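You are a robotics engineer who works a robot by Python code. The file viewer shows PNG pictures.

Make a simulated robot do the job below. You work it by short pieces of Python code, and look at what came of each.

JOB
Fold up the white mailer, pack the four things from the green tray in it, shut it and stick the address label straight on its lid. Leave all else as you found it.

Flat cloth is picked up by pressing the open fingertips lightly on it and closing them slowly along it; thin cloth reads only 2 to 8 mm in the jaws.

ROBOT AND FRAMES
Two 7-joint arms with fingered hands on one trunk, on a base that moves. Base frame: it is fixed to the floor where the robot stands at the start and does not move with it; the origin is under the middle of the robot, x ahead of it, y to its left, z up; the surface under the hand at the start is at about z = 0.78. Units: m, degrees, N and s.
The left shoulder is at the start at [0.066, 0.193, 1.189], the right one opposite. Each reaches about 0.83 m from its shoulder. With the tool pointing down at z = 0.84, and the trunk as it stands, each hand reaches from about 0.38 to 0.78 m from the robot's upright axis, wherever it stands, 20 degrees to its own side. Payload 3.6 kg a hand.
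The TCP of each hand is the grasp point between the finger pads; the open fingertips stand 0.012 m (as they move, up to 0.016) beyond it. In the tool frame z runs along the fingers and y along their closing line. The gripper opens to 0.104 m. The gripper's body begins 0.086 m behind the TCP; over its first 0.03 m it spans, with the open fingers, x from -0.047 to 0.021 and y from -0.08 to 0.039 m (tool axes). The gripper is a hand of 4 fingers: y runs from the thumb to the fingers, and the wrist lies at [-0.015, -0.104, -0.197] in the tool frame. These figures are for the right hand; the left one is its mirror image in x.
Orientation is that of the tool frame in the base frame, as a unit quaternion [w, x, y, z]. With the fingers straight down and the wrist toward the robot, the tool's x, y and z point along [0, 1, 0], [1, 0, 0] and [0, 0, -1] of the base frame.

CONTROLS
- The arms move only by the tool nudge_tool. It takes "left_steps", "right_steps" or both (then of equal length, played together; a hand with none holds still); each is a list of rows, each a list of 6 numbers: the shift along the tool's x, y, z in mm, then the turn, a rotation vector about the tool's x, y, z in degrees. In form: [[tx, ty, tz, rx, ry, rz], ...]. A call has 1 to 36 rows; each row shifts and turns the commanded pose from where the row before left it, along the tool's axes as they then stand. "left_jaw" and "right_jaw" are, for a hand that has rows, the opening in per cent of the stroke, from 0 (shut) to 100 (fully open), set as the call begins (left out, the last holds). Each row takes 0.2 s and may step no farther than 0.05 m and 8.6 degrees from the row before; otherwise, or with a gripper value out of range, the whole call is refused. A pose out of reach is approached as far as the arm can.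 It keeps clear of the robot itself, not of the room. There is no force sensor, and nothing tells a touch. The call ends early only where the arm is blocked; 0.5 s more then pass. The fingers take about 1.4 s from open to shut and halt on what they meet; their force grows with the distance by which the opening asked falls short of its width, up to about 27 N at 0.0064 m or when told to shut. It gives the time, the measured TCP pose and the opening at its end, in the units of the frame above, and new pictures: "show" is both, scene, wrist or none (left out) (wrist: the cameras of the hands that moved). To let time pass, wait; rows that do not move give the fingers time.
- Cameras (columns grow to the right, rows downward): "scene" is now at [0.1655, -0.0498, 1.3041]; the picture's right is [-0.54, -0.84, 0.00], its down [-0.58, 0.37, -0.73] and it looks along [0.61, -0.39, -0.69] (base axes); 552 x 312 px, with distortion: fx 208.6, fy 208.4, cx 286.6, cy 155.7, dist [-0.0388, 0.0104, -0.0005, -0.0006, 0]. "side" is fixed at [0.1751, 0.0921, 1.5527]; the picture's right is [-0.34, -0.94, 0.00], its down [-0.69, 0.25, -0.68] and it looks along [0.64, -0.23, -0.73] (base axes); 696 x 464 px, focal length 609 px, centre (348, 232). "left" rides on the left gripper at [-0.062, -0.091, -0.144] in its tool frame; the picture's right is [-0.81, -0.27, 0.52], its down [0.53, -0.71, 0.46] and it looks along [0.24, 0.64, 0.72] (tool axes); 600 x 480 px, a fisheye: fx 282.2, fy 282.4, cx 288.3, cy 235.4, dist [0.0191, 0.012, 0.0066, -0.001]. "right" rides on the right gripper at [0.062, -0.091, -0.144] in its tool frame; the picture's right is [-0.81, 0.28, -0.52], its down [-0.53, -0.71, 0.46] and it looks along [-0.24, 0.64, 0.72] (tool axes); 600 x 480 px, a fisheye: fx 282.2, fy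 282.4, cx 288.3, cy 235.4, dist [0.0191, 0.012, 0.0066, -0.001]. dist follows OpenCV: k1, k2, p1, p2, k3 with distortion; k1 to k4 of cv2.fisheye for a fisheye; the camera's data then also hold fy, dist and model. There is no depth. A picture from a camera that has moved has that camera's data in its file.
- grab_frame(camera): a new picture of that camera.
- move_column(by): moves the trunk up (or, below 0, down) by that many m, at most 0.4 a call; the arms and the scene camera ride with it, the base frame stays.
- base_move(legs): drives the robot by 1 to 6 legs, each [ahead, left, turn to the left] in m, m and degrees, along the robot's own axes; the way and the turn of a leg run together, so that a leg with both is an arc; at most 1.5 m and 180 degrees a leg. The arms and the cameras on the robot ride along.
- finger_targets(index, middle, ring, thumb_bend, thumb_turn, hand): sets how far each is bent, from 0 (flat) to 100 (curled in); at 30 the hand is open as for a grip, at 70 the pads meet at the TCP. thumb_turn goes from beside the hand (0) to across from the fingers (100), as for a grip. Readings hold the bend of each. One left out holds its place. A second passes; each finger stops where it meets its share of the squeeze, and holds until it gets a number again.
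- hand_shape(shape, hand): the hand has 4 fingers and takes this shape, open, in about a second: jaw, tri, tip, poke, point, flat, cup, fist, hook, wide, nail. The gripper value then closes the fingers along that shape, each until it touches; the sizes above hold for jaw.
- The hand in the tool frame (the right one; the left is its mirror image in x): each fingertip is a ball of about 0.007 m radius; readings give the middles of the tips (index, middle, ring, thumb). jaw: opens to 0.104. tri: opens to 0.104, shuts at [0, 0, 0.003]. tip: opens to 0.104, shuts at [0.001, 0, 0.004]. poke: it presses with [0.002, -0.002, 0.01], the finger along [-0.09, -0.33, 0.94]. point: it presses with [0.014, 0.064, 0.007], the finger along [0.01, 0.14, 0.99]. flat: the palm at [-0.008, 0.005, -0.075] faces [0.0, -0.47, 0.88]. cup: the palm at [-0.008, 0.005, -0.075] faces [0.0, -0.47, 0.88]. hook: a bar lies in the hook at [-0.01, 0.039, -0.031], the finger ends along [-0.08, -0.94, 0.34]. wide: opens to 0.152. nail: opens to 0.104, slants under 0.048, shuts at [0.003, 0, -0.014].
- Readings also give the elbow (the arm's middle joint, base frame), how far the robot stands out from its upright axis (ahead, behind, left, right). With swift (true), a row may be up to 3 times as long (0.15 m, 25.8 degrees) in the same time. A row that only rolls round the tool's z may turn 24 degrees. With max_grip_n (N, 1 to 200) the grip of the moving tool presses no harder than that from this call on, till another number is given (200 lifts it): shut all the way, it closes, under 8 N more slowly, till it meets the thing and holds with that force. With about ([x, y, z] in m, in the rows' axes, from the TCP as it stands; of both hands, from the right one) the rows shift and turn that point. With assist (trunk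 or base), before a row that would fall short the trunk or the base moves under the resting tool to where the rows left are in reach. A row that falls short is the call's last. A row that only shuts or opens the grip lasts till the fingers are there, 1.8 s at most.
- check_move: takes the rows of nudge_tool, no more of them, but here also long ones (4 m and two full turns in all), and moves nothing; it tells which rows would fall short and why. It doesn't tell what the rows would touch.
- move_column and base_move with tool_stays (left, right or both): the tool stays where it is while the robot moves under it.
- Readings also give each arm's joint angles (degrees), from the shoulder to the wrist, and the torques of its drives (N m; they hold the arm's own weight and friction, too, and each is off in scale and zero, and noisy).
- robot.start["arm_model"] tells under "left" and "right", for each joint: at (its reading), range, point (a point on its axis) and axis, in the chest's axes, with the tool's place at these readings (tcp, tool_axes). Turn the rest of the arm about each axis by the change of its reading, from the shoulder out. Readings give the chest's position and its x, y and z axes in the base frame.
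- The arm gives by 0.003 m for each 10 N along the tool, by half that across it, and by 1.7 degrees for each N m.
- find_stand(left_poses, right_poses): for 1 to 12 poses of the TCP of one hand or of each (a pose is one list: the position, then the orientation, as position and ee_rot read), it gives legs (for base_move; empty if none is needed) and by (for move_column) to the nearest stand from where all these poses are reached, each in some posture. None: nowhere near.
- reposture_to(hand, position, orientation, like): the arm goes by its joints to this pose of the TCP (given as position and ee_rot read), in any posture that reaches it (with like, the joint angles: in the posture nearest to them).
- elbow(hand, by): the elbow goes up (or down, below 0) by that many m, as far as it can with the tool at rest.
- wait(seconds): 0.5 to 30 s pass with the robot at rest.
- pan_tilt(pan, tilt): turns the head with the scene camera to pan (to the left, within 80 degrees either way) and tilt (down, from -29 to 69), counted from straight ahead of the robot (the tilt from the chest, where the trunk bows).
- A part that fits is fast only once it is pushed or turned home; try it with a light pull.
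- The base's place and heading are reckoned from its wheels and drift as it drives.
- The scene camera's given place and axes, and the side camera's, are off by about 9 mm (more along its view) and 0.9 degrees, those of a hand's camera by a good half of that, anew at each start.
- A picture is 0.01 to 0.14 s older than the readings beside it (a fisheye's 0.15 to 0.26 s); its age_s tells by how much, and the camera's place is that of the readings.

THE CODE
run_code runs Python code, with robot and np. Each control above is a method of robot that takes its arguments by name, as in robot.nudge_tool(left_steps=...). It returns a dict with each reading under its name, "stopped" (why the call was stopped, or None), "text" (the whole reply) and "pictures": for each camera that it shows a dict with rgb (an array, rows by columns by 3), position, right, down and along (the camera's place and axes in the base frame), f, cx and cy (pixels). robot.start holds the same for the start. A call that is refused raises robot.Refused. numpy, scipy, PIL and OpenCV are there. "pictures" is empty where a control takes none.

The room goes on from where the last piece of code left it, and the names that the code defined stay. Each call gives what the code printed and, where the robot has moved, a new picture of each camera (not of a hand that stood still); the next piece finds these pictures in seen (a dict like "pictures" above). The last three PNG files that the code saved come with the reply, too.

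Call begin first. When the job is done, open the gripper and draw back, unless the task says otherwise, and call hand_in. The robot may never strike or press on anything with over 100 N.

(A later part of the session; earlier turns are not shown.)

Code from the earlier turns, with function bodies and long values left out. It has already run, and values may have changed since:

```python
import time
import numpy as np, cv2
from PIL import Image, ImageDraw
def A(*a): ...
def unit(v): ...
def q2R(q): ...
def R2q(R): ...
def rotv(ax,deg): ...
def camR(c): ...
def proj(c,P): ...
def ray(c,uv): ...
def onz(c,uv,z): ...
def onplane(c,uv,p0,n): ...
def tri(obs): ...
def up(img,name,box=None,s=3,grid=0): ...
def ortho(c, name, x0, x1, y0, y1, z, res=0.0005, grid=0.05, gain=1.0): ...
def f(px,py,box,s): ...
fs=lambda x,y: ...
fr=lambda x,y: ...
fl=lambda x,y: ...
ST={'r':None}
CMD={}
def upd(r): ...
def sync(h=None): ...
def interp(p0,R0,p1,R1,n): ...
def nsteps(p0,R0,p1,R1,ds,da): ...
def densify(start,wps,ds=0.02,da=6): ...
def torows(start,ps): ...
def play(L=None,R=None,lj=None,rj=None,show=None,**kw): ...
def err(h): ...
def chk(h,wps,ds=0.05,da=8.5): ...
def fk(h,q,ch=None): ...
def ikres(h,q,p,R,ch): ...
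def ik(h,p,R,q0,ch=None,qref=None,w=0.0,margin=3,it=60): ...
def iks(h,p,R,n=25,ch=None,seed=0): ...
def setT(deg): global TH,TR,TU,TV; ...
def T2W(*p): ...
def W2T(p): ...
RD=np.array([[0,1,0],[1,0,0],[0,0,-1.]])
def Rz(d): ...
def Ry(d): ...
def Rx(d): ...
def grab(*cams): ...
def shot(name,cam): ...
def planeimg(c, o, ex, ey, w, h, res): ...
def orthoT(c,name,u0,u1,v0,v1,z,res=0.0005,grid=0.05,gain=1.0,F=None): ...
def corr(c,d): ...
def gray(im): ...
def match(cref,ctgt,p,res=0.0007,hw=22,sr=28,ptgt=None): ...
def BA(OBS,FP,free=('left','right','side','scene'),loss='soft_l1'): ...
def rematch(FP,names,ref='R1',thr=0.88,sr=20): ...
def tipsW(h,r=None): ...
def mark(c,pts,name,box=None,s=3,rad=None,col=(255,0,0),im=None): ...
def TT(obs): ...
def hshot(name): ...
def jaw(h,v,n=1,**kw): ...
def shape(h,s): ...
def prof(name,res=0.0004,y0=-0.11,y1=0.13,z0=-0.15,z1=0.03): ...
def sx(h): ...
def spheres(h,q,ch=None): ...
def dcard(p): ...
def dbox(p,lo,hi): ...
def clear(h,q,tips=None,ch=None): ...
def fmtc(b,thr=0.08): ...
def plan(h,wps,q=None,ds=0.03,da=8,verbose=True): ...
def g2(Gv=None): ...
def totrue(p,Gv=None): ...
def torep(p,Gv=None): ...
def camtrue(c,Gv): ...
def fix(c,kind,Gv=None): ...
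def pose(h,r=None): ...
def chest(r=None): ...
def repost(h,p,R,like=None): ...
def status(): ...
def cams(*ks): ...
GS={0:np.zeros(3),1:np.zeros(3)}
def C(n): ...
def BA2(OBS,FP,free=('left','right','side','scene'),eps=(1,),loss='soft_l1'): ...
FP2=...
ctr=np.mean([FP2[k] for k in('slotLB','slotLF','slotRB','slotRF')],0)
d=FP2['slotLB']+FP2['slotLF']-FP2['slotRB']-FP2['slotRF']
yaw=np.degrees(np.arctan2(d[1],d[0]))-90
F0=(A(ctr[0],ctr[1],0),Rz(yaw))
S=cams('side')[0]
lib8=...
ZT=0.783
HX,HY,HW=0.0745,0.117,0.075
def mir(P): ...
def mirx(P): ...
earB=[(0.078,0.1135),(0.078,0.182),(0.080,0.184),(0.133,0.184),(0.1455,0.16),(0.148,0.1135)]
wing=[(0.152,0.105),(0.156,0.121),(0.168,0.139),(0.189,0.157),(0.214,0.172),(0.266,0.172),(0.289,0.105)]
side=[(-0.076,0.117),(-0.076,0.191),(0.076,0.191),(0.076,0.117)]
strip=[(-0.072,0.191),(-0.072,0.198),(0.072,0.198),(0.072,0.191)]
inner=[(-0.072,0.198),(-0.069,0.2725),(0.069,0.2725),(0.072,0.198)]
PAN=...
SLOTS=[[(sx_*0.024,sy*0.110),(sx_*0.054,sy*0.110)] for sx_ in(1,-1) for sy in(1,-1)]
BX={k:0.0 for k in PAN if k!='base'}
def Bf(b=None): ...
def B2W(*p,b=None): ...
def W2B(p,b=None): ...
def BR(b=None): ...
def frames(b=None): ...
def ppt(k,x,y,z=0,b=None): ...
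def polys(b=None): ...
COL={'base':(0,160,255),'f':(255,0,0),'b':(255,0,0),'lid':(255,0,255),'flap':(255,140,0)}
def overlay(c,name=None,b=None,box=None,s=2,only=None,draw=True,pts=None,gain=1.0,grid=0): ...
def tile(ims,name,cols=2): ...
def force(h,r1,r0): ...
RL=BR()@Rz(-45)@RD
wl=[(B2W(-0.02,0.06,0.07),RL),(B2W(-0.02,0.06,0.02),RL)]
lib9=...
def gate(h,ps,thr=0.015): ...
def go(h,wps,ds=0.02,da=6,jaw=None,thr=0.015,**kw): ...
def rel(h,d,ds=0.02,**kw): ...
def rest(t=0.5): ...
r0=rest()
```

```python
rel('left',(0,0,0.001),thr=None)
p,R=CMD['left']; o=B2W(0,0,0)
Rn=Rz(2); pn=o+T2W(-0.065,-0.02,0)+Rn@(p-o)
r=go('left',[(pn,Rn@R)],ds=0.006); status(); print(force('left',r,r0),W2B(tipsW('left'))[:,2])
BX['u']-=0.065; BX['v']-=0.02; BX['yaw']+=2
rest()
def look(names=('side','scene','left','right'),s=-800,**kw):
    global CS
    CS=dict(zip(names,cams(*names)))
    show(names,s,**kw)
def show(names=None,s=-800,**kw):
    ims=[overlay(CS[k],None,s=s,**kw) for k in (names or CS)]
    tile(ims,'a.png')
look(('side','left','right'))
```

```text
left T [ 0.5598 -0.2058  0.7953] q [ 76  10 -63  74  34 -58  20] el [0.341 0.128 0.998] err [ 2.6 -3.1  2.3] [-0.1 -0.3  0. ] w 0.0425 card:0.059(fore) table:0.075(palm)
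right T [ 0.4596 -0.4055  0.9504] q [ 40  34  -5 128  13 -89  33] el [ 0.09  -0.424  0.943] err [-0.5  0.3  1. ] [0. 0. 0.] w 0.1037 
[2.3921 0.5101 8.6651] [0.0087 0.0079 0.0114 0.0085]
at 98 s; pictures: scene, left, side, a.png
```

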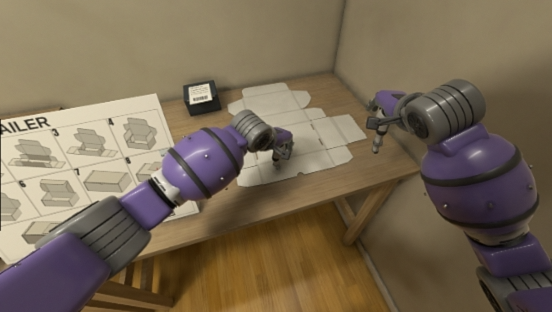

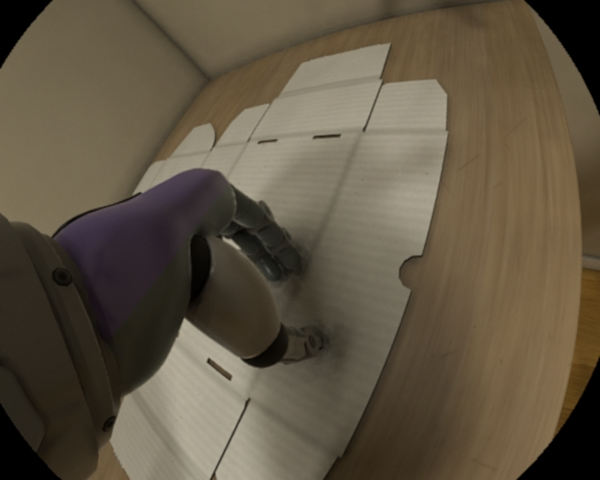

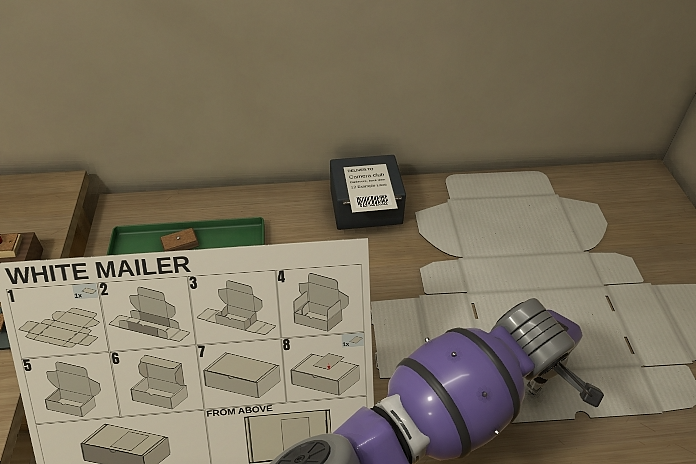

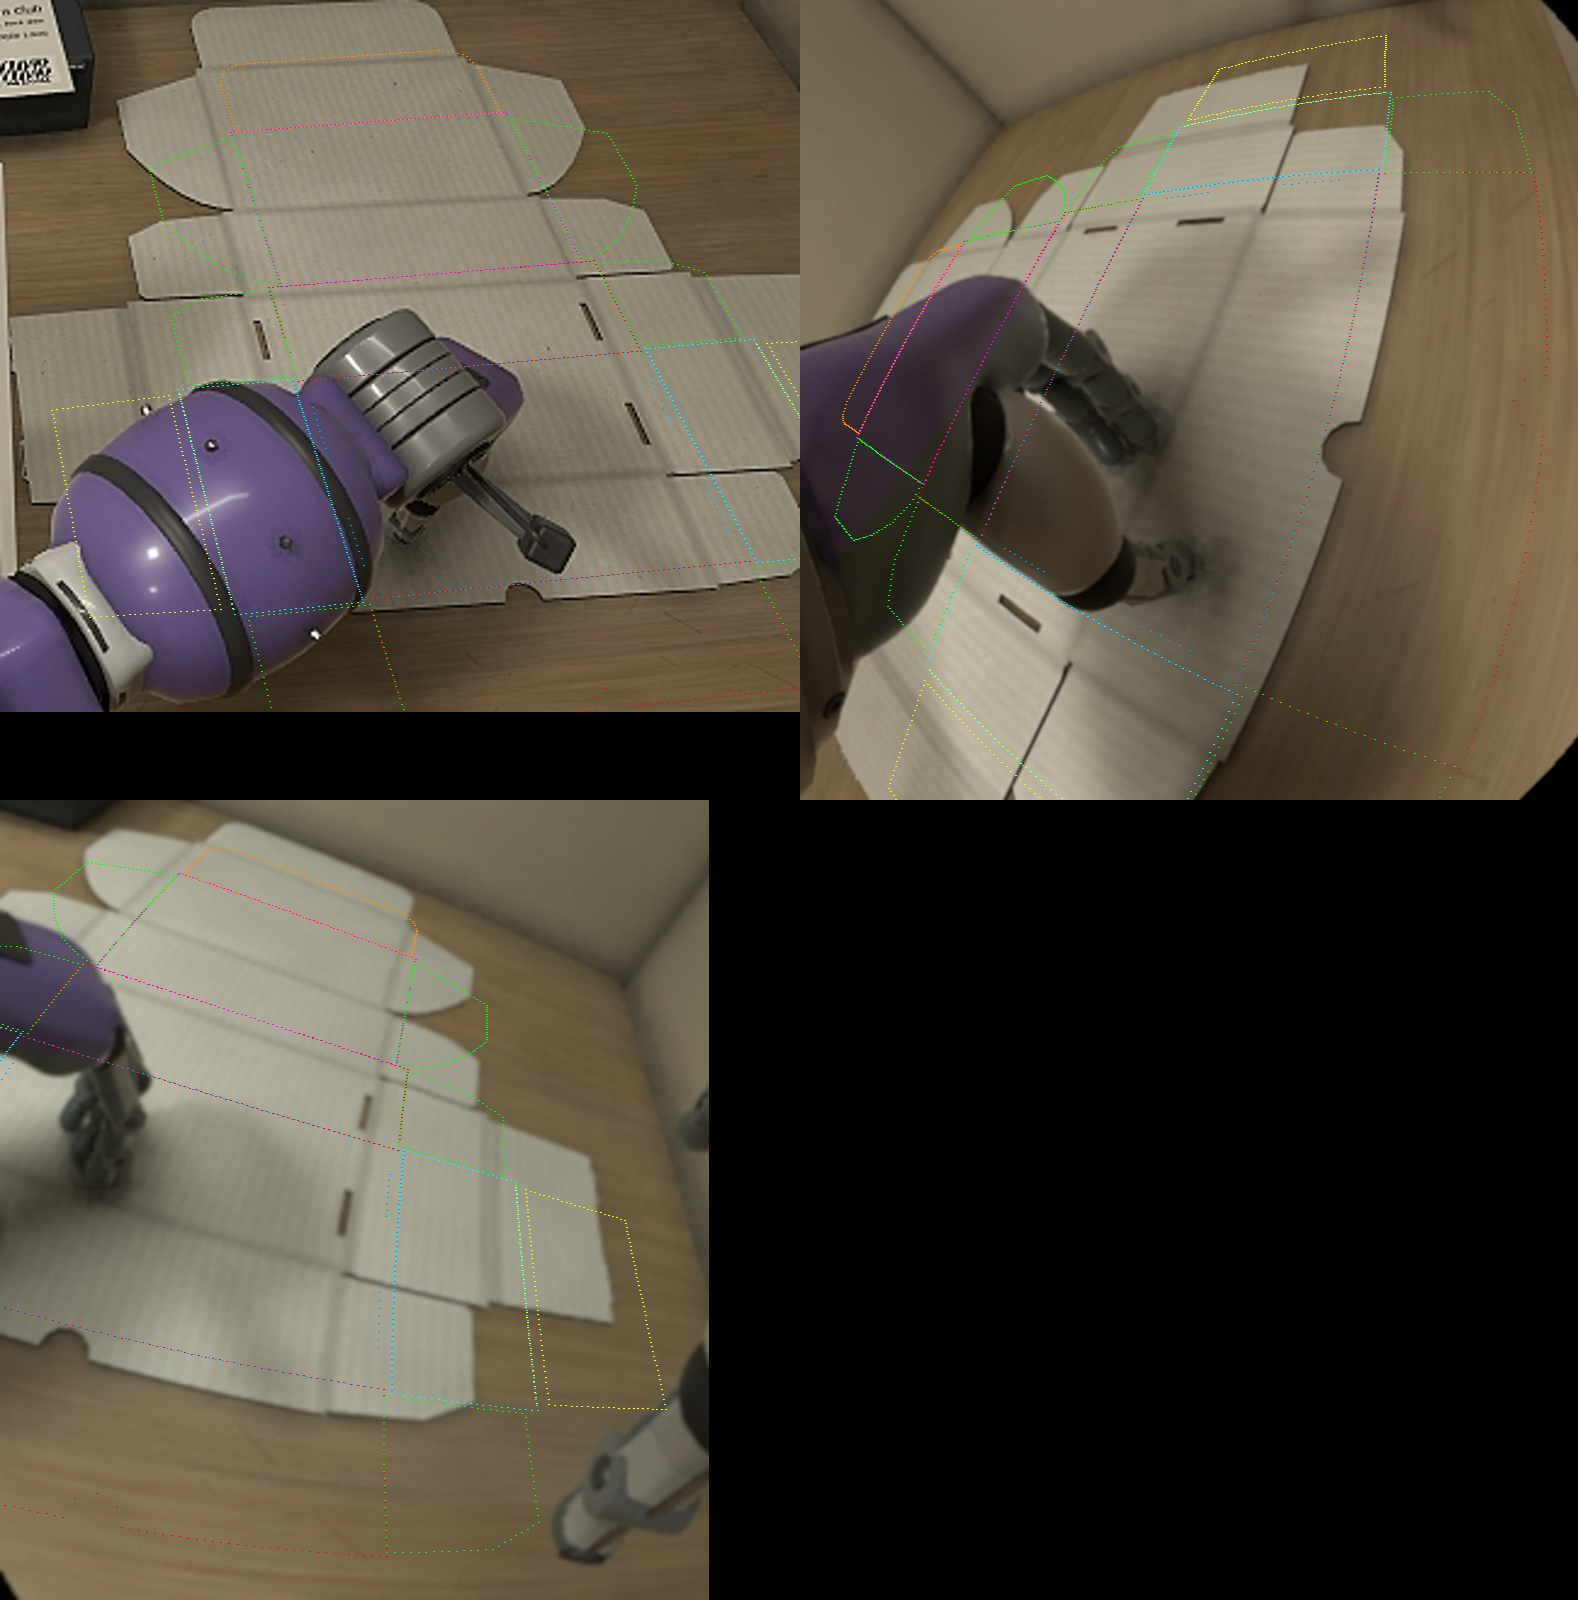

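```python
BX['u']+=0.065; BX['v']+=0.02; BX['yaw']-=2
rel('left',(0,0,0.07)); 
def ft(h,**kw): return upd(robot.finger_targets(hand=h,**kw))
FT={}
for b in range(0,101,10):
    r=ft('left',index=b,middle=b,ring=b,thumb_bend=0,thumb_turn=0); FT[b]=A(r['left_fingertips']); print(b,r['left_bend'],(FT[b]*1000).round(0).tolist())
for tt in (0,50,100):
    for tb in (0,30,60,100):
        r=ft('left',index=0,middle=0,ring=0,thumb_bend=tb,thumb_turn=tt); print(tt,tb,r['left_bend'][3:],(A(r['left_fingertips'])[3]*1000).round(0))
```

```text
0 [12.0, 15.0, 11.0, 0.0, 71.0] [[-10.0, 84.0, -12.0], [11.0, 85.0, -7.0], [31.0, 85.0, -14.0], [-47.0, -78.0, -18.0]]
10 [11.0, 10.0, 10.0, 3.0, 30.0] [[-10.0, 85.0, -13.0], [11.0, 93.0, -7.0], [32.0, 86.0, -12.0], [-90.0, -65.0, -50.0]]
20 [20.0, 20.0, 20.0, 3.0, 6.0] [[-8.0, 70.0, -4.0], [10.0, 76.0, 0.0], [30.0, 73.0, -6.0], [-107.0, -46.0, -86.0]]
30 [30.0, 30.0, 30.0, 0.0, 3.0] [[-6.0, 58.0, 2.0], [11.0, 59.0, 4.0], [28.0, 60.0, -0.0], [-107.0, -47.0, -91.0]]
40 [30.0, 40.0, 40.0, 0.0, 3.0] [[-8.0, 56.0, 3.0], [11.0, 46.0, 4.0], [27.0, 46.0, -1.0], [-107.0, -47.0, -91.0]]
50 [43.0, 49.0, 50.0, 0.0, 3.0] [[-6.0, 42.0, 5.0], [11.0, 33.0, 4.0], [28.0, 33.0, -1.0], [-107.0, -47.0, -91.0]]
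60 [60.0, 59.0, 60.0, 0.0, 3.0] [[-6.0, 20.0, 3.0], [12.0, 20.0, 4.0], [28.0, 21.0, 0.0], [-107.0, -47.0, -91.0]]
70 [70.0, 70.0, 70.0, 0.0, 3.0] [[-6.0, 7.0, 4.0], [11.0, 7.0, 4.0], [27.0, 8.0, -0.0], [-107.0, -47.0, -91.0]]
80 [77.0, 80.0, 79.0, 0.0, 3.0] [[-4.0, -7.0, -8.0], [10.0, -9.0, -16.0], [25.0, -11.0, -17.0], [-107.0, -47.0, -91.0]]
90 [86.0, 90.0, 89.0, 0.0, 3.0] [[-4.0, -17.0, -27.0], [9.0, -15.0, -39.0], [23.0, -17.0, -42.0], [-107.0, -47.0, -91.0]]
100 [94.0, 100.0, 100.0, 0.0, 3.0] [[-4.0, -14.0, -47.0], [9.0, -8.0, -57.0], [26.0, -10.0, -62.0], [-107.0, -47.0, -91.0]]
0 0 [0.0, 3.0] [-107.  -47.  -91.]
0 30 [30.0, 1.0] [-108.  -29.  -80.]
0 60 [39.0, 12.0] [-96.   6. -68.]
0 100 [100.0, 17.0] [-41.  44. -55.]
50 0 [5.0, 34.0] [-83. -66. -39.]
50 30 [32.0, 53.0] [-71. -56. -21.]
50 60 [7.0, 46.0] [-68. -38. -14.]
50 100 [96.0, 41.0] [-40.  30. -29.]
100 0 [16.0, 41.0] [-76. -66. -30.]
100 30 [30.0, 93.0] [ -7. -60.   2.]
100 60 [32.0, 100.0] [  2. -36.   6.]
100 100 [75.0, 86.0] [-5. 16. -4.]
at 126 s; pictures: scene, left, side
```

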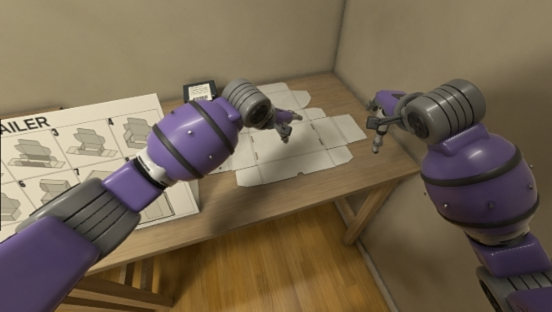

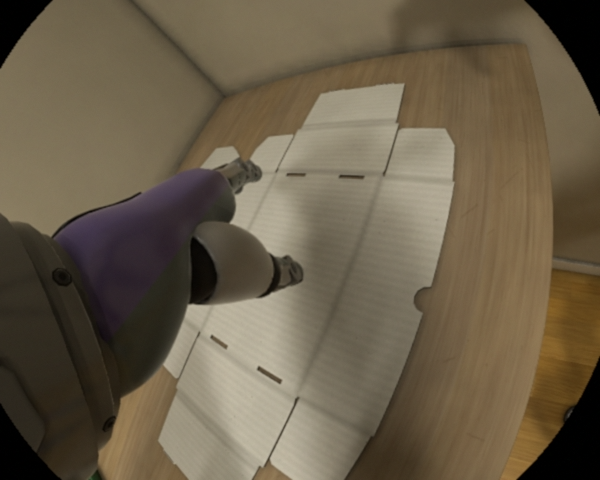

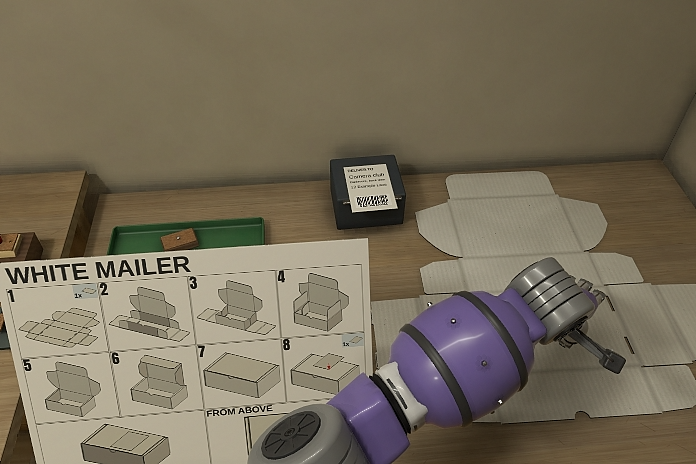

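```python
lib10=r'''
def HR(yaw,pitch=0,roll=0,F=None): return (BR() if F is None else F)@Rz(yaw)@Ry(pitch)@Rx(roll)@RD
def tip(h,i=1): return A(ST['r'][h+'_fingertips'])[i]
def at(pt,R,t): return (A(pt)-R@A(t),R)
def touch(h,Fz=5,step=0.001,nmax=20,d=(0,0,-1),verbose=False):
    r0=rest(); d=unit(d); e0=err(h)[0]
    for i in range(nmax):
        r=rel(h,d*step,thr=None); F=force(h,r,r0); e=-(err(h)[0]-e0)@d
        if verbose: print(i,'lag',round(e,1),'F',F.round(1),'tipz',((tipsW(h)[:,2]-ZT)*1000).round(1))
        if (-F@W2T(d)>Fz and e>0.5) or e>Fz*0.5+2.5 or r['stopped']: break
    print(h,'touch n',i,'lag',round(e,1),'F',F.round(1),'tipz',((tipsW(h)[:,2]-ZT)*1000).round(1)); return r0
def go2(wl,wr,n=None,ds=0.02,da=6,thr=0.015,**kw):
    L=[];Rr=[];cl,cr=CMD['left'],CMD['right']
    for a,b in zip(wl,wr):
        a=cl if a is None else (A(a[0]),cl[1] if a[1] is None else a[1]); b=cr if b is None else (A(b[0]),cr[1] if b[1] is None else b[1])
        k=n or max(nsteps(*cl,*a,ds,da),nsteps(*cr,*b,ds,da)); L+=interp(*cl,*a,k); Rr+=interp(*cr,*b,k); cl,cr=a,b
    if thr is not None: gate('left',L,thr); gate('right',Rr,thr)
    return play(L=L,R=Rr,**kw)
'''
open('lib10.py','w').write(lib10); exec(lib10)
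shape('left','flat'); shape('right','flat'); rest(1.0)
print(ST['r']['left_fingertips'],ST['r']['right_fingertips'])
wl=[at(B2W(0,0.07,0.06),HR(-30,5),tip('left')),at(B2W(0,0.07,0.015),HR(-30,5),tip('left'))]
wr=[at(B2W(0,-0.08,0.08),HR(15,5),tip('right')),at(B2W(0,-0.08,0.015),HR(15,5),tip('right'))]
plan('left',wl); plan('right',wr)
go('left',wl); go('right',wr); status()
```

```text
[[-0.0114, 0.0963, -0.0247], [0.0097, 0.1055, -0.0207], [0.0325, 0.0976, -0.0239], [-0.0403, 0.0563, -0.0479]] [[0.0107, 0.0931, -0.0198], [-0.0103, 0.1061, -0.0195], [-0.0334, 0.0982, -0.0239], [0.0413, 0.0564, -0.0458]]
[ 0.5488 -0.1243  0.8316] q [ 75.  21. -60.  90.  34. -74.  34.] el [0.34 0.18 1.  ] ikerr 0.0 card:0.056(fore)
[ 0.5488 -0.1243  0.7866] q [ 72.  20. -61.  85.  31. -67.  33.] el [0.33 0.18 0.99] ikerr 0.0 card:0.045(fore) table:0.065(palm)
[ 0.5324 -0.3368  0.8528] q [ 60.  29. -22.  92.  39. -80.  -1.] el [ 0.18 -0.41  0.97] ikerr 0.0 
[ 0.5324 -0.3368  0.7878] q [ 55.  27. -23.  85.  37. -71.  -4.] el [ 0.17 -0.4   0.95] ikerr 0.0 table:0.067(palm)
left T [ 0.5482 -0.1237  0.7849] q [ 72  20 -61  85  31 -67  33] el [0.331 0.176 0.989] err [-0.6  0.7 -1.7] [ 0.2  0.2 -0.1] w 0.0001 card:0.044(fore) table:0.063(palm)
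right T [ 0.531  -0.3365  0.7903] q [ 55  27 -23  86  37 -71  -4] el [ 0.167 -0.401  0.952] err [-1.4  0.2  2.5] [ 0.   0.1 -0.1] w 0.0 table:0.067(palm)
at 134 s; pictures: scene, right, left, side
```

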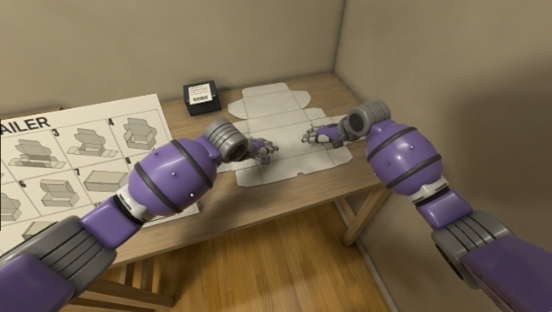

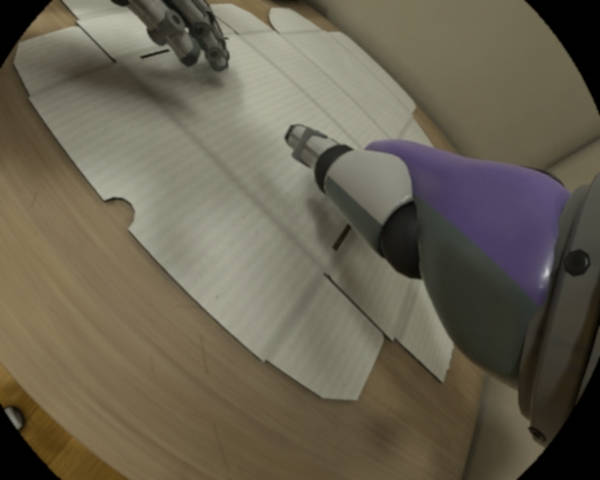

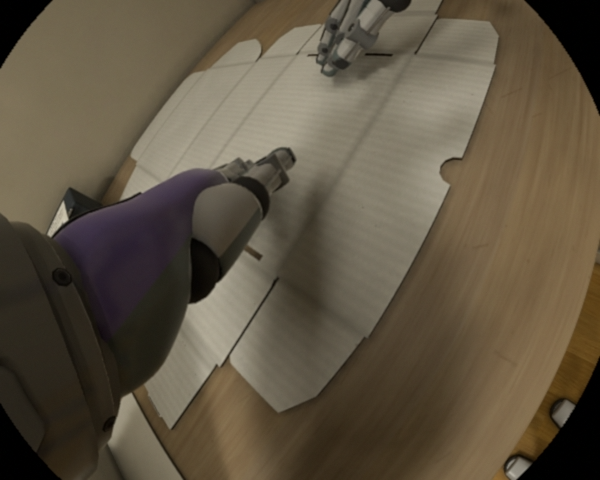

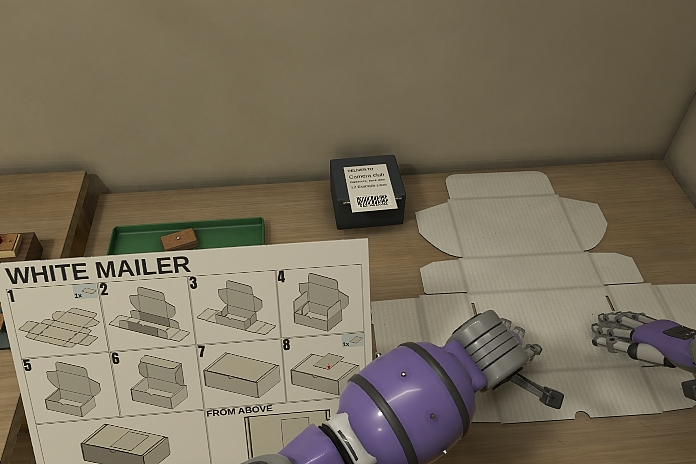

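```python
r0l=touch('left',3,verbose=True); r0r=touch('right',3,verbose=True)
d=T2W(-0.03,-0.01,0)
r=go2([(CMD['left'][0]+d,None)],[(CMD['right'][0]+d,None)],ds=0.005); status(); print(force('left',r,r0l),force('right',r,r0r))
BX['u']-=0.03; BX['v']-=0.01
rest(); look(('side','right'))
```

```text
0 lag 1.9 F [-0.8  0.8  0.8] tipz [18.4 13.6 17.5 45.2]
1 lag 1.0 F [-0.6  0.2  0.9] tipz [16.5 11.8 15.7 43.2]
2 lag 0.3 F [-0.4  0.9  1.6] tipz [14.8 10.1 14.  41.5]
3 lag 0.5 F [-0.2  1.4  1.5] tipz [14.   9.3 13.2 40.7]
4 lag -0.7 F [-0.4  0.8  0.6] tipz [11.8  7.1 11.  38.5]
5 lag -0.1 F [-0.   0.1  0.2] tipz [11.6  6.9 10.8 38.3]
6 lag 0.6 F [-0.3  0.2  1.9] tipz [11.3  4.9 10.5 38. ]
7 lag -0.1 F [-0.   0.3  1.6] tipz [ 9.8  4.6  9.  36.4]
8 lag 0.9 F [0.4 0.6 3.1] tipz [10.3  5.9  9.4 36.7]
left touch n 8 lag 0.9 F [0.4 0.6 3.1] tipz [10.3  5.9  9.4 36.7]
0 lag -1.3 F [-0.3  0.  -0. ] tipz [16.8 15.6 20.7 46.2]
1 lag -1.4 F [-0.  -0.1 -0.2] tipz [15.8 14.7 19.7 45.2]
2 lag -1.9 F [ 0.  -0.1 -0.6] tipz [14.2 13.  18.1 43.6]
3 lag -1.4 F [-1.3 -0.3  1.5] tipz [13.7 12.5 17.6 43.1]
4 lag -2.6 F [ 0.2 -0.1 -0.3] tipz [11.5 10.3 15.4 40.9]
5 lag -2.5 F [ 0.3  0.3 -0.5] tipz [10.7  9.6 14.6 40.1]
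6 lag -0.7 F [ 0.4 -0.  -0.8] tipz [11.4 10.2 15.3 40.8]
7 lag -2.3 F [-0.7 -0.2  0.7] tipz [ 8.8  7.6 12.7 38.2]
8 lag -2.2 F [-0.7 -0.3  1. ] tipz [ 7.9  6.7 11.8 37.3]
9 lag -1.5 F [ 0.4 -0.1  0.2] tipz [ 7.7  6.6 11.7 37. ]
10 lag -1.0 F [0.4 0.  1.8] tipz [ 7.7  6.5 11.8 36.8]
11 lag -2.3 F [ 0.5 -0.3  1.9] tipz [ 6.   6.4  9.5 34.5]
12 lag -1.5 F [0.9 0.1 2.5] tipz [ 5.9  4.6  9.4 34.5]
13 lag -0.9 F [1.4 0.6 2.9] tipz [ 6.   4.6  9.3 34.2]
14 lag -1.5 F [1.9 0.9 3.5] tipz [ 6.1  4.5  7.8 32.7]
15 lag 0.4 F [1.8 0.5 5.3] tipz [ 6.5  4.8  9.7 34. ]
16 lag 1.0 F [3.1 1.  5. ] tipz [ 7.6  4.4  9.3 33.6]
right touch n 16 lag 1.0 F [3.1 1.  5. ] tipz [ 7.6  4.4  9.3 33.6]
left T [ 0.519  -0.1358  0.7761] q [ 68  19 -62  90  26 -69  37] el [0.317 0.182 0.972] err [ 0.2 -1.5 -1.5] [ 0.1 -0.6  0.2] w 0.0001 card:0.065(fore) table:0.055(palm)
right T [ 0.5047 -0.3474  0.7745] q [ 48  30 -21  90  38 -68  -4] el [ 0.133 -0.407  0.944] err [ 2.2 -0.7  3.7] [ 0.  -1.2  0. ] w 0.0 table:0.053(palm)
[ 2.6637 -0.0582  4.444 ] [4.6631 1.8103 5.557 ]
at 153 s; pictures: scene, right, left, side, a.png
```

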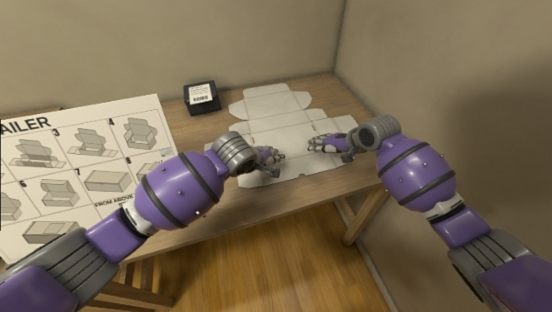

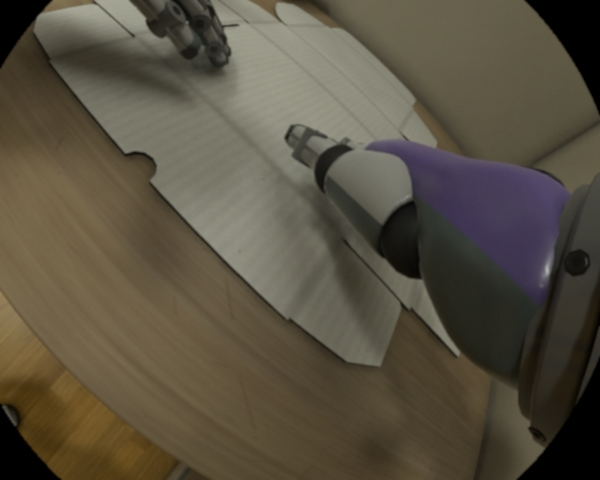

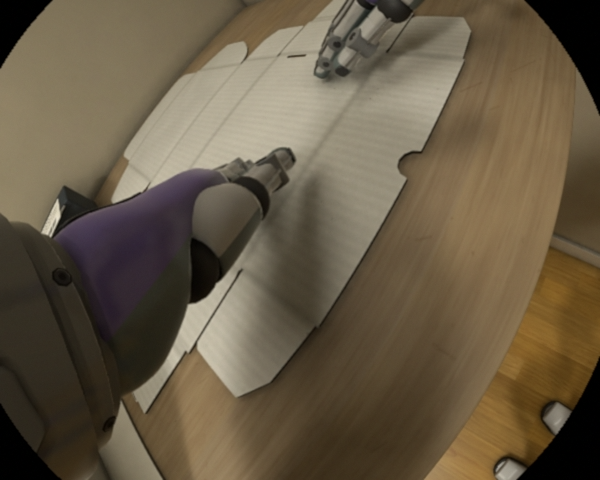

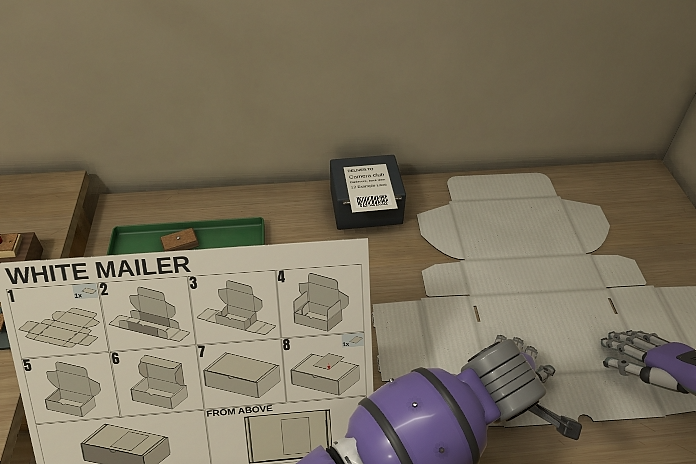

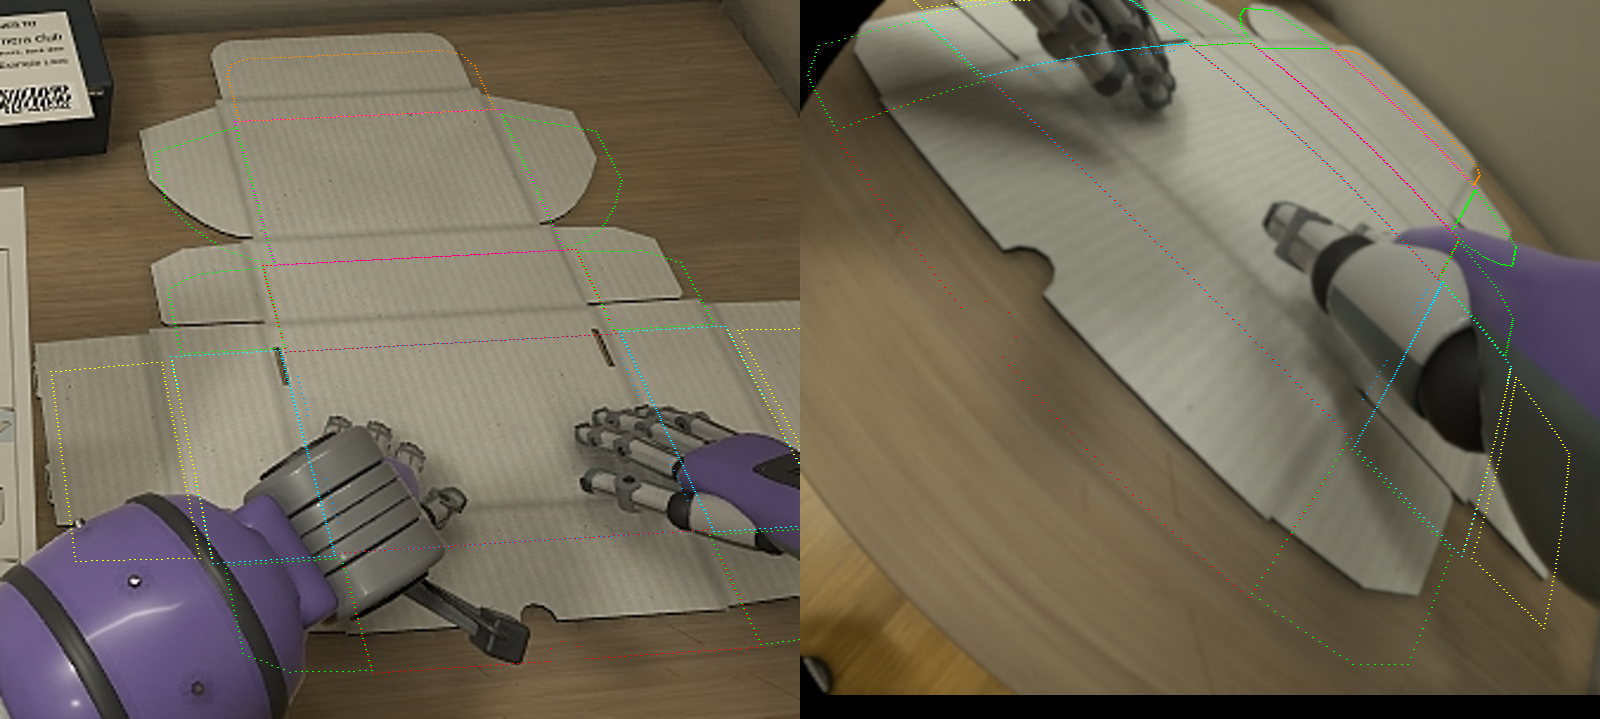

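```python
lib11=r'''
from scipy import ndimage as ndi
def gradimg(c,sig):
    key='_g%.1f'%sig
    if key not in c:
        im=np.log(c['rgb'].astype(np.float32)+20); ch=[cv2.GaussianBlur(im[...,2]*0.6+im[...,1]*0.4,(0,0),sig)]
        c[key]=[(cv2.Sobel(x,cv2.CV_32F,1,0,ksize=1)*sig,cv2.Sobel(x,cv2.CV_32F,0,1,ksize=1)*sig) for x in ch]
    return c[key]
def _edges():
    E={}
    for k,(par,hp,ax,poly) in PAN.items():
        P=np.array(poly); pts=[];tn=[];w=[]
        for i in range(len(P)):
            a,b=P[i],P[(i+1)%len(P)]; L=np.linalg.norm(b-a); n=max(1,int(L/0.004)); t=(np.arange(n)+.5)/n
            pts.append(a+(b-a)*t[:,None]); tn.append(np.tile((b-a)/L,(n,1)))
        if k=='base':
            for a,b in SLOTS:
                for off in (-0.002,0.002):
                    a_,b_=A(a)+A(0,off),A(b)+A(0,off); pts.append(np.linspace(a_,b_,10)); tn.append(np.tile(unit(b_-a_),(10,1)))
        pts=np.vstack(pts); tn=np.vstack(tn); E[k]=(np.c_[pts,np.zeros(len(pts))],np.c_[tn,np.zeros(len(tn))])
    return E
EDG=_edges()
from matplotlib.path import Path as _Path
PATHS={k:_Path(np.array(PAN[k][3])) for k in PAN}
def occluded(P,cp,F,own):
    occ=np.zeros(len(P),bool)
    for k,(R,t) in F.items():
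        if k==own: continue
        a=(P-t)@R; c=(cp-t)@R
        cross=(a[:,2]*c[2]<0)&(np.abs(a[:,2])>0.004)
        if not cross.any(): continue
        s=a[cross,2]/(a[cross,2]-c[2]); x=a[cross,:2]+(c[:2]-a[cross,:2])*s[:,None]
        occ[np.where(cross)[0][PATHS[k].contains_points(x)]]=True
    return occ
def desc(k): 
    out=[k]
    for j,v in PAN.items():
        if v[0]==k: out+=desc(j)
    return out
def escore(cs,b,panels,sig=1.2,cap=0.10):
    F=frames(b); tot=0
    for k in panels:
        R,t=F[k]; P=EDG[k][0]@R.T+t; T=EDG[k][1]@R.T
        for c in cs:
            uv=proj(c,P); d=proj(c,P+T*0.001)-uv; ln=np.linalg.norm(d,axis=1)+1e-9; d/=ln[:,None]; H,W=c['rgb'].shape[:2]
            ok=(uv[:,0]>2)&(uv[:,0]<W-3)&(uv[:,1]>2)&(uv[:,1]<H-3)&~occluded(P,c['position'],F,k)
            if c.get('model')=='fisheye': ok&=np.hypot(uv[:,0]-c['cx'],uv[:,1]-c['cy'])<315
            if not ok.any(): continue
            gx,gy=gradimg(c,sig)[0]; co=[uv[ok,1],uv[ok,0]]
            a=ndi.map_coordinates(gx,co,order=1); bb=ndi.map_coordinates(gy,co,order=1)
            gn=np.abs(-a*d[ok,1]+bb*d[ok,0]); gt=np.abs(a*d[ok,0]+bb*d[ok,1])
            tot+=np.tanh(np.maximum(gn-1.5*gt,0)/cap).sum()
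    return tot
from scipy.optimize import minimize
def fitpose(cs,panels=None,rng=(0.012,0.012,3),keys=('u','v','yaw'),n=5):
    panels=panels or list(PAN); sc={'u':0.001,'v':0.001,'dz':0.001}; sv=A([sc.get(k,0.3) for k in keys])
    def f(x,sig):
        b=dict(BX); b.update({k:BX[k]+x[i]*sv[i] for i,k in enumerate(keys)}); return -escore(cs,b,panels,sig)
    x=np.zeros(len(keys))
    if rng:
        import itertools
        g=[np.linspace(-r,r,n)/s for r,s in zip(rng,sv)]+[[0]]*(len(keys)-len(rng))
        x=A(min(itertools.product(*g),key=lambda x:f(x,3.0)))
    for sig,st in ((2.5,3),(1.2,1)):
        x=minimize(f,x,args=(sig,),method='Nelder-Mead',options=dict(initial_simplex=np.vstack([x,x+np.eye(len(x))*st]),xatol=0.2,fatol=0.3,maxfev=120)).x
    for i,k in enumerate(keys): BX[k]+=x[i]*sv[i]
    print('pose',{k:round(BX[k],4) for k in keys})
def fitang(cs,k,lo,hi,panels=None,step=1.5,quiet=False):
    panels=panels or desc(k); an=np.arange(lo,hi+.01,step); s=[]
    for a in an:
        b=dict(BX); b[k]=a; s.append(escore(cs,b,panels,1.5))
    s=A(s); i=s.argmax(); a0=an[i]; an2=np.linspace(a0-step,a0+step,7)
    BX[k]=float(an2[np.argmax([escore(cs,{**BX,k:a},panels,1.2) for a in an2])])
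    pk=[j for j in range(len(s)) if s[j]>=s[max(0,j-2):j+3].max()]; pk.sort(key=lambda j:-s[j])
    if not quiet: print(k,round(BX[k],1),'peaks',[(round(an[j]),round(s[j])) for j in pk[:3]],'median',round(np.median(s)))
def bx(): print({k:round(float(v),4 if k in('u','v','dz') else 1) for k,v in BX.items() if abs(v)>1e-9})
def look(names=('side','scene','left','right'),s=-760,fit=None,**kw):
    global CS
    CS=dict(zip(names,cams(*names)))
    if fit: fit(list(CS.values()))
    show(names,s,**kw)
def show(names=None,s=-760,out='a.png',**kw):
    tile([overlay(CS[k],None,s=s,**kw) for k in (names or CS)],out)
'''
open('lib11.py','w').write(lib11)
try:
    exec(lib11)
except Exception as e: print(e)
d=A(0,0,0.05)
go2([(CMD['left'][0]+d,None)],[(CMD['right'][0]+d,None)],ds=0.015); rest()
BX['u']+=0.024; BX['v']+=0.007
t=time.time(); look(('side','right'),fit=lambda cs:fitpose(cs)); print(time.time()-t)
```

```text
No module named 'matplotlib'
Traceback (most recent call last):
  File "code32", line 93, in <module>
    t=time.time(); look(('side','right'),fit=lambda cs:fitpose(cs)); print(time.time()-t)
                   ~~~~^^^^^^^^^^^^^^^^^^^^^^^^^^^^^^^^^^^^^^^^^^^^
  File "code28", line 11, in look
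    show(names,s,**kw)
    ~~~~^^^^^^^^^^^^^^
  File "code28", line 13, in show
    ims=[overlay(CS[k],None,s=s,**kw) for k in (names or CS)]
         ~~~~~~~^^^^^^^^^^^^^^^^^^^^^
TypeError: overlay() got an unexpected keyword argument 'fit'
at 154 s; pictures: scene, right, left, side
```

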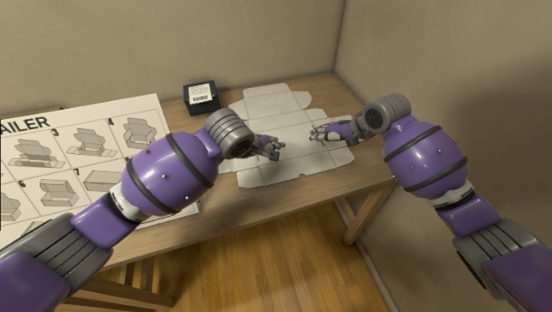

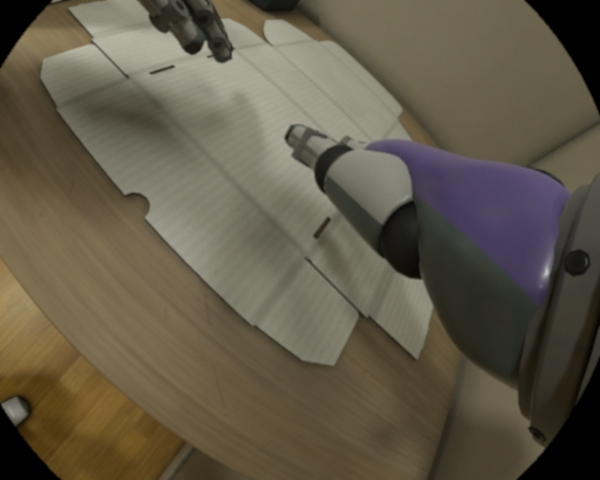

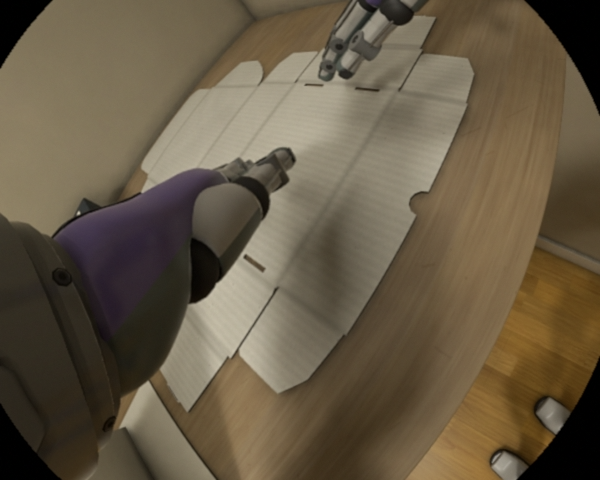

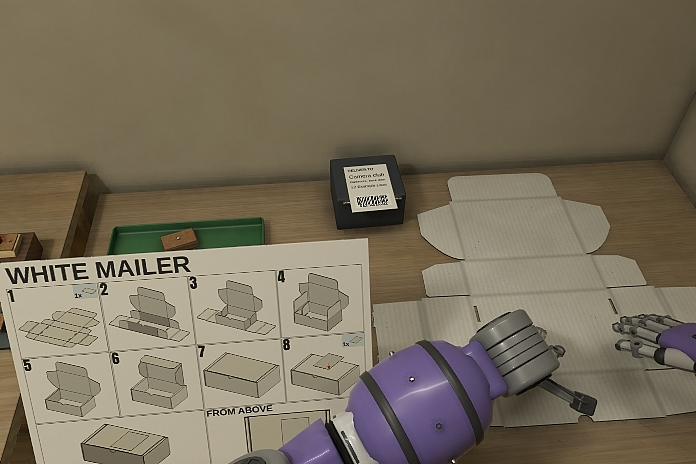

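```python
lib11=lib11.replace("from matplotlib.path import Path as _Path\n","""from scipy.spatial import ConvexHull
class _Path:
    def __init__(s,P): s.eq=ConvexHull(P).equations
    def contains_points(s,x,m=0.0): return ((x@s.eq[:,:2].T+s.eq[:,2])<m).all(1)
    def sd(s,x): return (x@s.eq[:,:2].T+s.eq[:,2]).max(1)
""")
open('lib11.py','w').write(lib11); exec(lib11)
t=time.time(); CS=dict(zip(('side','right'),cams('side','right'))); fitpose(list(CS.values())); print(time.time()-t)
wl=[at(B2W(0.0,0.04,0.04),HR(-40,25),tip('left')),at(B2W(0.0,0.04,0.012),HR(-40,25),tip('left'))]
plan('left',wl); go('left',wl); r0l=touch('left',5)
go('right',[(B2W(-0.135,-0.07,0.08),HR(0))])
shape('right','nail'); jaw('right',30); rest(0.5); print(ST['r']['right_fingertips'])
ft('right',index=0); rest(1.0); print(ST['r']['right_fingertips'],ST['r']['right_bend']); status()
look(('side','left'),pts=tipsW('right'))
```

```text
pose {'u': np.float64(0.6386), 'v': np.float64(-0.242), 'yaw': np.float64(-2.1193)}
12.73781442642212
[ 0.5562 -0.1396  0.8511] q [ 88.   7. -61.  63.  51. -85.  14.] el [0.38 0.1  1.06] ikerr 0.0 card:0.051(fore)
[ 0.5562 -0.1396  0.8231] q [ 87.   6. -62.  60.  50. -82.  12.] el [0.37 0.1  1.05] ikerr 0.0 card:0.047(fore)
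left touch n 8 lag 0.7 F [0.6 0.9 5. ] tipz [13.3  4.7 11.7 50.7]
[[0.0021, 0.0223, -0.0135], [-0.0085, -0.0038, -0.0476], [-0.0253, -0.0069, -0.0555], [0.0016, -0.0236, -0.0141]]
[[0.0105, 0.0816, -0.0163], [-0.0085, -0.0038, -0.0476], [-0.0253, -0.0069, -0.0555], [0.0023, -0.0231, -0.0148]] [15.0, 93.0, 95.0, 44.0, 100.0]
left T [ 0.5585 -0.1426  0.8134] q [ 86   6 -61  58  48 -81  11] el [0.368 0.099 1.042] err [ 2.3 -2.9 -0.7] [-0.4 -0.3  0. ] w 0.0001 card:0.047(fore)
right T [ 0.5004 -0.3083  0.8637] q [ 50  27 -20 110  24 -85  20] el [ 0.142 -0.398  0.942] err [-0.7 -1.4  0.7] [-0.1  0.2 -0.2] w 0.091
at 169 s; pictures: scene, right, left, side, a.png
```

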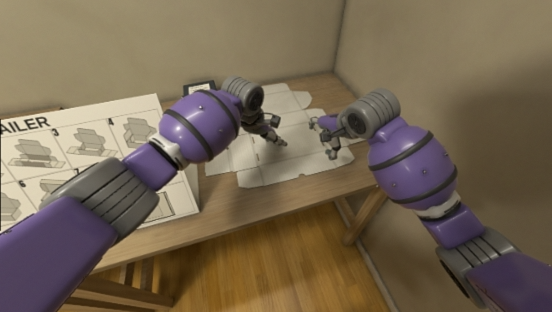

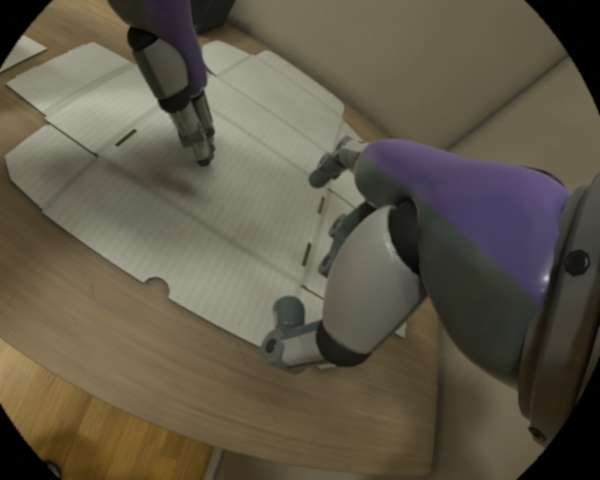

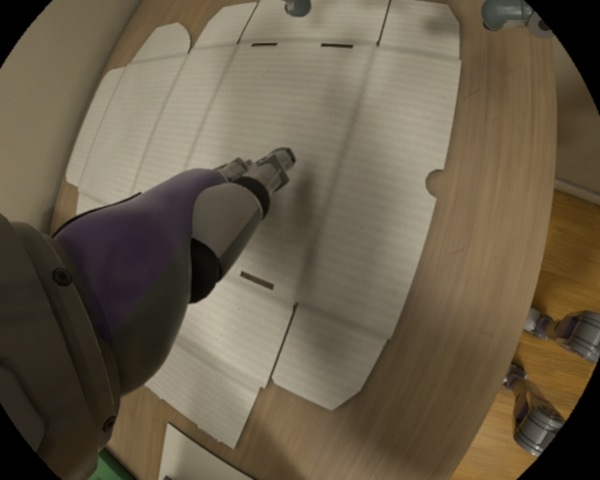

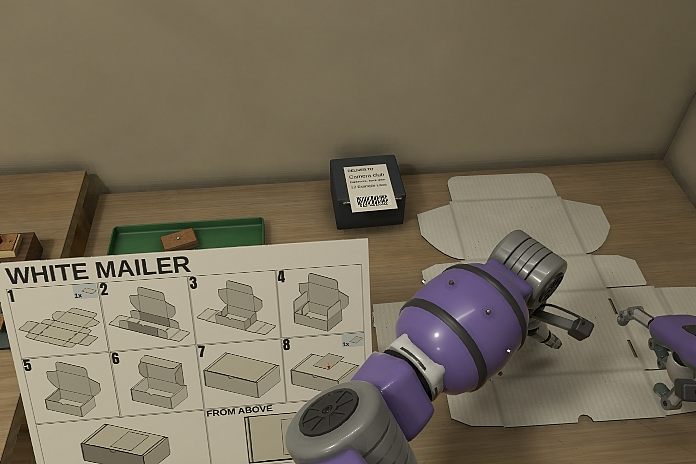

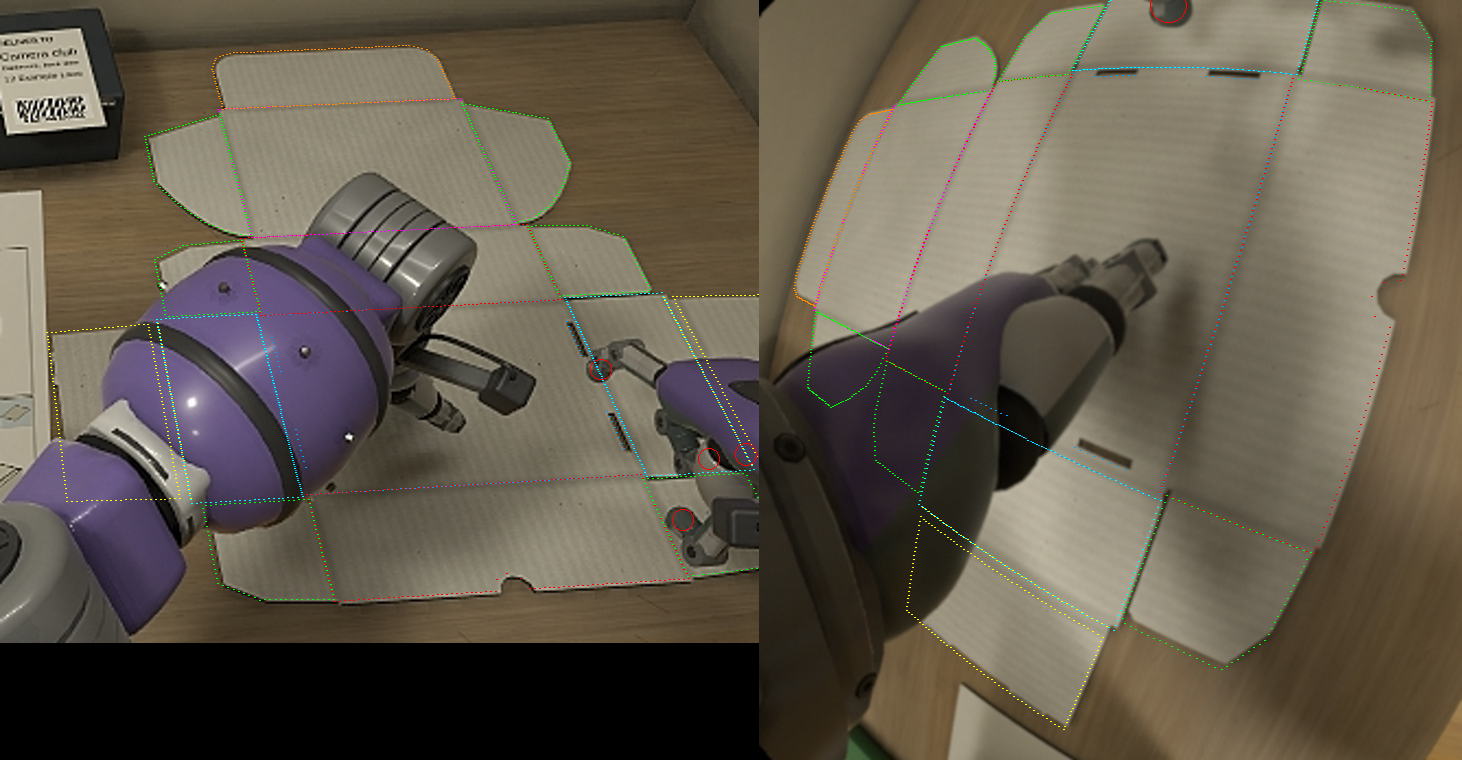

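```python
ft('right',index=0); rest(0.5); print(ST['r']['right_fingertips'],ST['r']['right_bend'])
Rn=HR(0,0); th=tip('right',3)
go('right',[at(B2W(-0.164,-0.05,0.03),Rn,th),at(B2W(-0.164,-0.05,0.011),Rn,th)])
r0r=touch('right',2,verbose=True); print(W2B(tipsW('right')))
```

```text
[[0.0119, 0.096, -0.0249], [-0.0085, -0.0038, -0.0476], [-0.0253, -0.0069, -0.0555], [0.0018, -0.0245, -0.0151]] [0.0, 93.0, 95.0, 46.0, 100.0]
0 lag 1.6 F [-0.8 -0.3  0.7] tipz [22.  44.8 52.7 12.3]
1 lag 0.5 F [-0.4 -0.1  0.5] tipz [19.9 42.7 50.6 10. ]
2 lag -0.8 F [-0.3 -0.2  0.2] tipz [17.6 40.4 48.3  7.8]
3 lag -1.1 F [-1.7 -0.3  2. ] tipz [16.  39.1 47.1  6.7]
4 lag -0.4 F [-1.3 -0.4  1. ] tipz [15.7 38.8 46.8  6.4]
5 lag -0.9 F [-1.2 -0.7  0.9] tipz [14.2 37.3 45.3  4.9]
6 lag -0.4 F [-0.  -0.6  0.8] tipz [14.  36.8 44.7  4.3]
7 lag 0.5 F [-2.1 -0.5  3.5] tipz [13.9 36.7 44.6  3.6]
right touch n 7 lag 0.5 F [-2.1 -0.5  3.5] tipz [13.9 36.7 44.6  3.6]
[[-0.0434 -0.0396  0.0139]
 [-0.1433 -0.0597  0.0367]
 [-0.1464 -0.0765  0.0446]
 [-0.1626 -0.049   0.0036]]
at 177 s; pictures: scene, right, side
```

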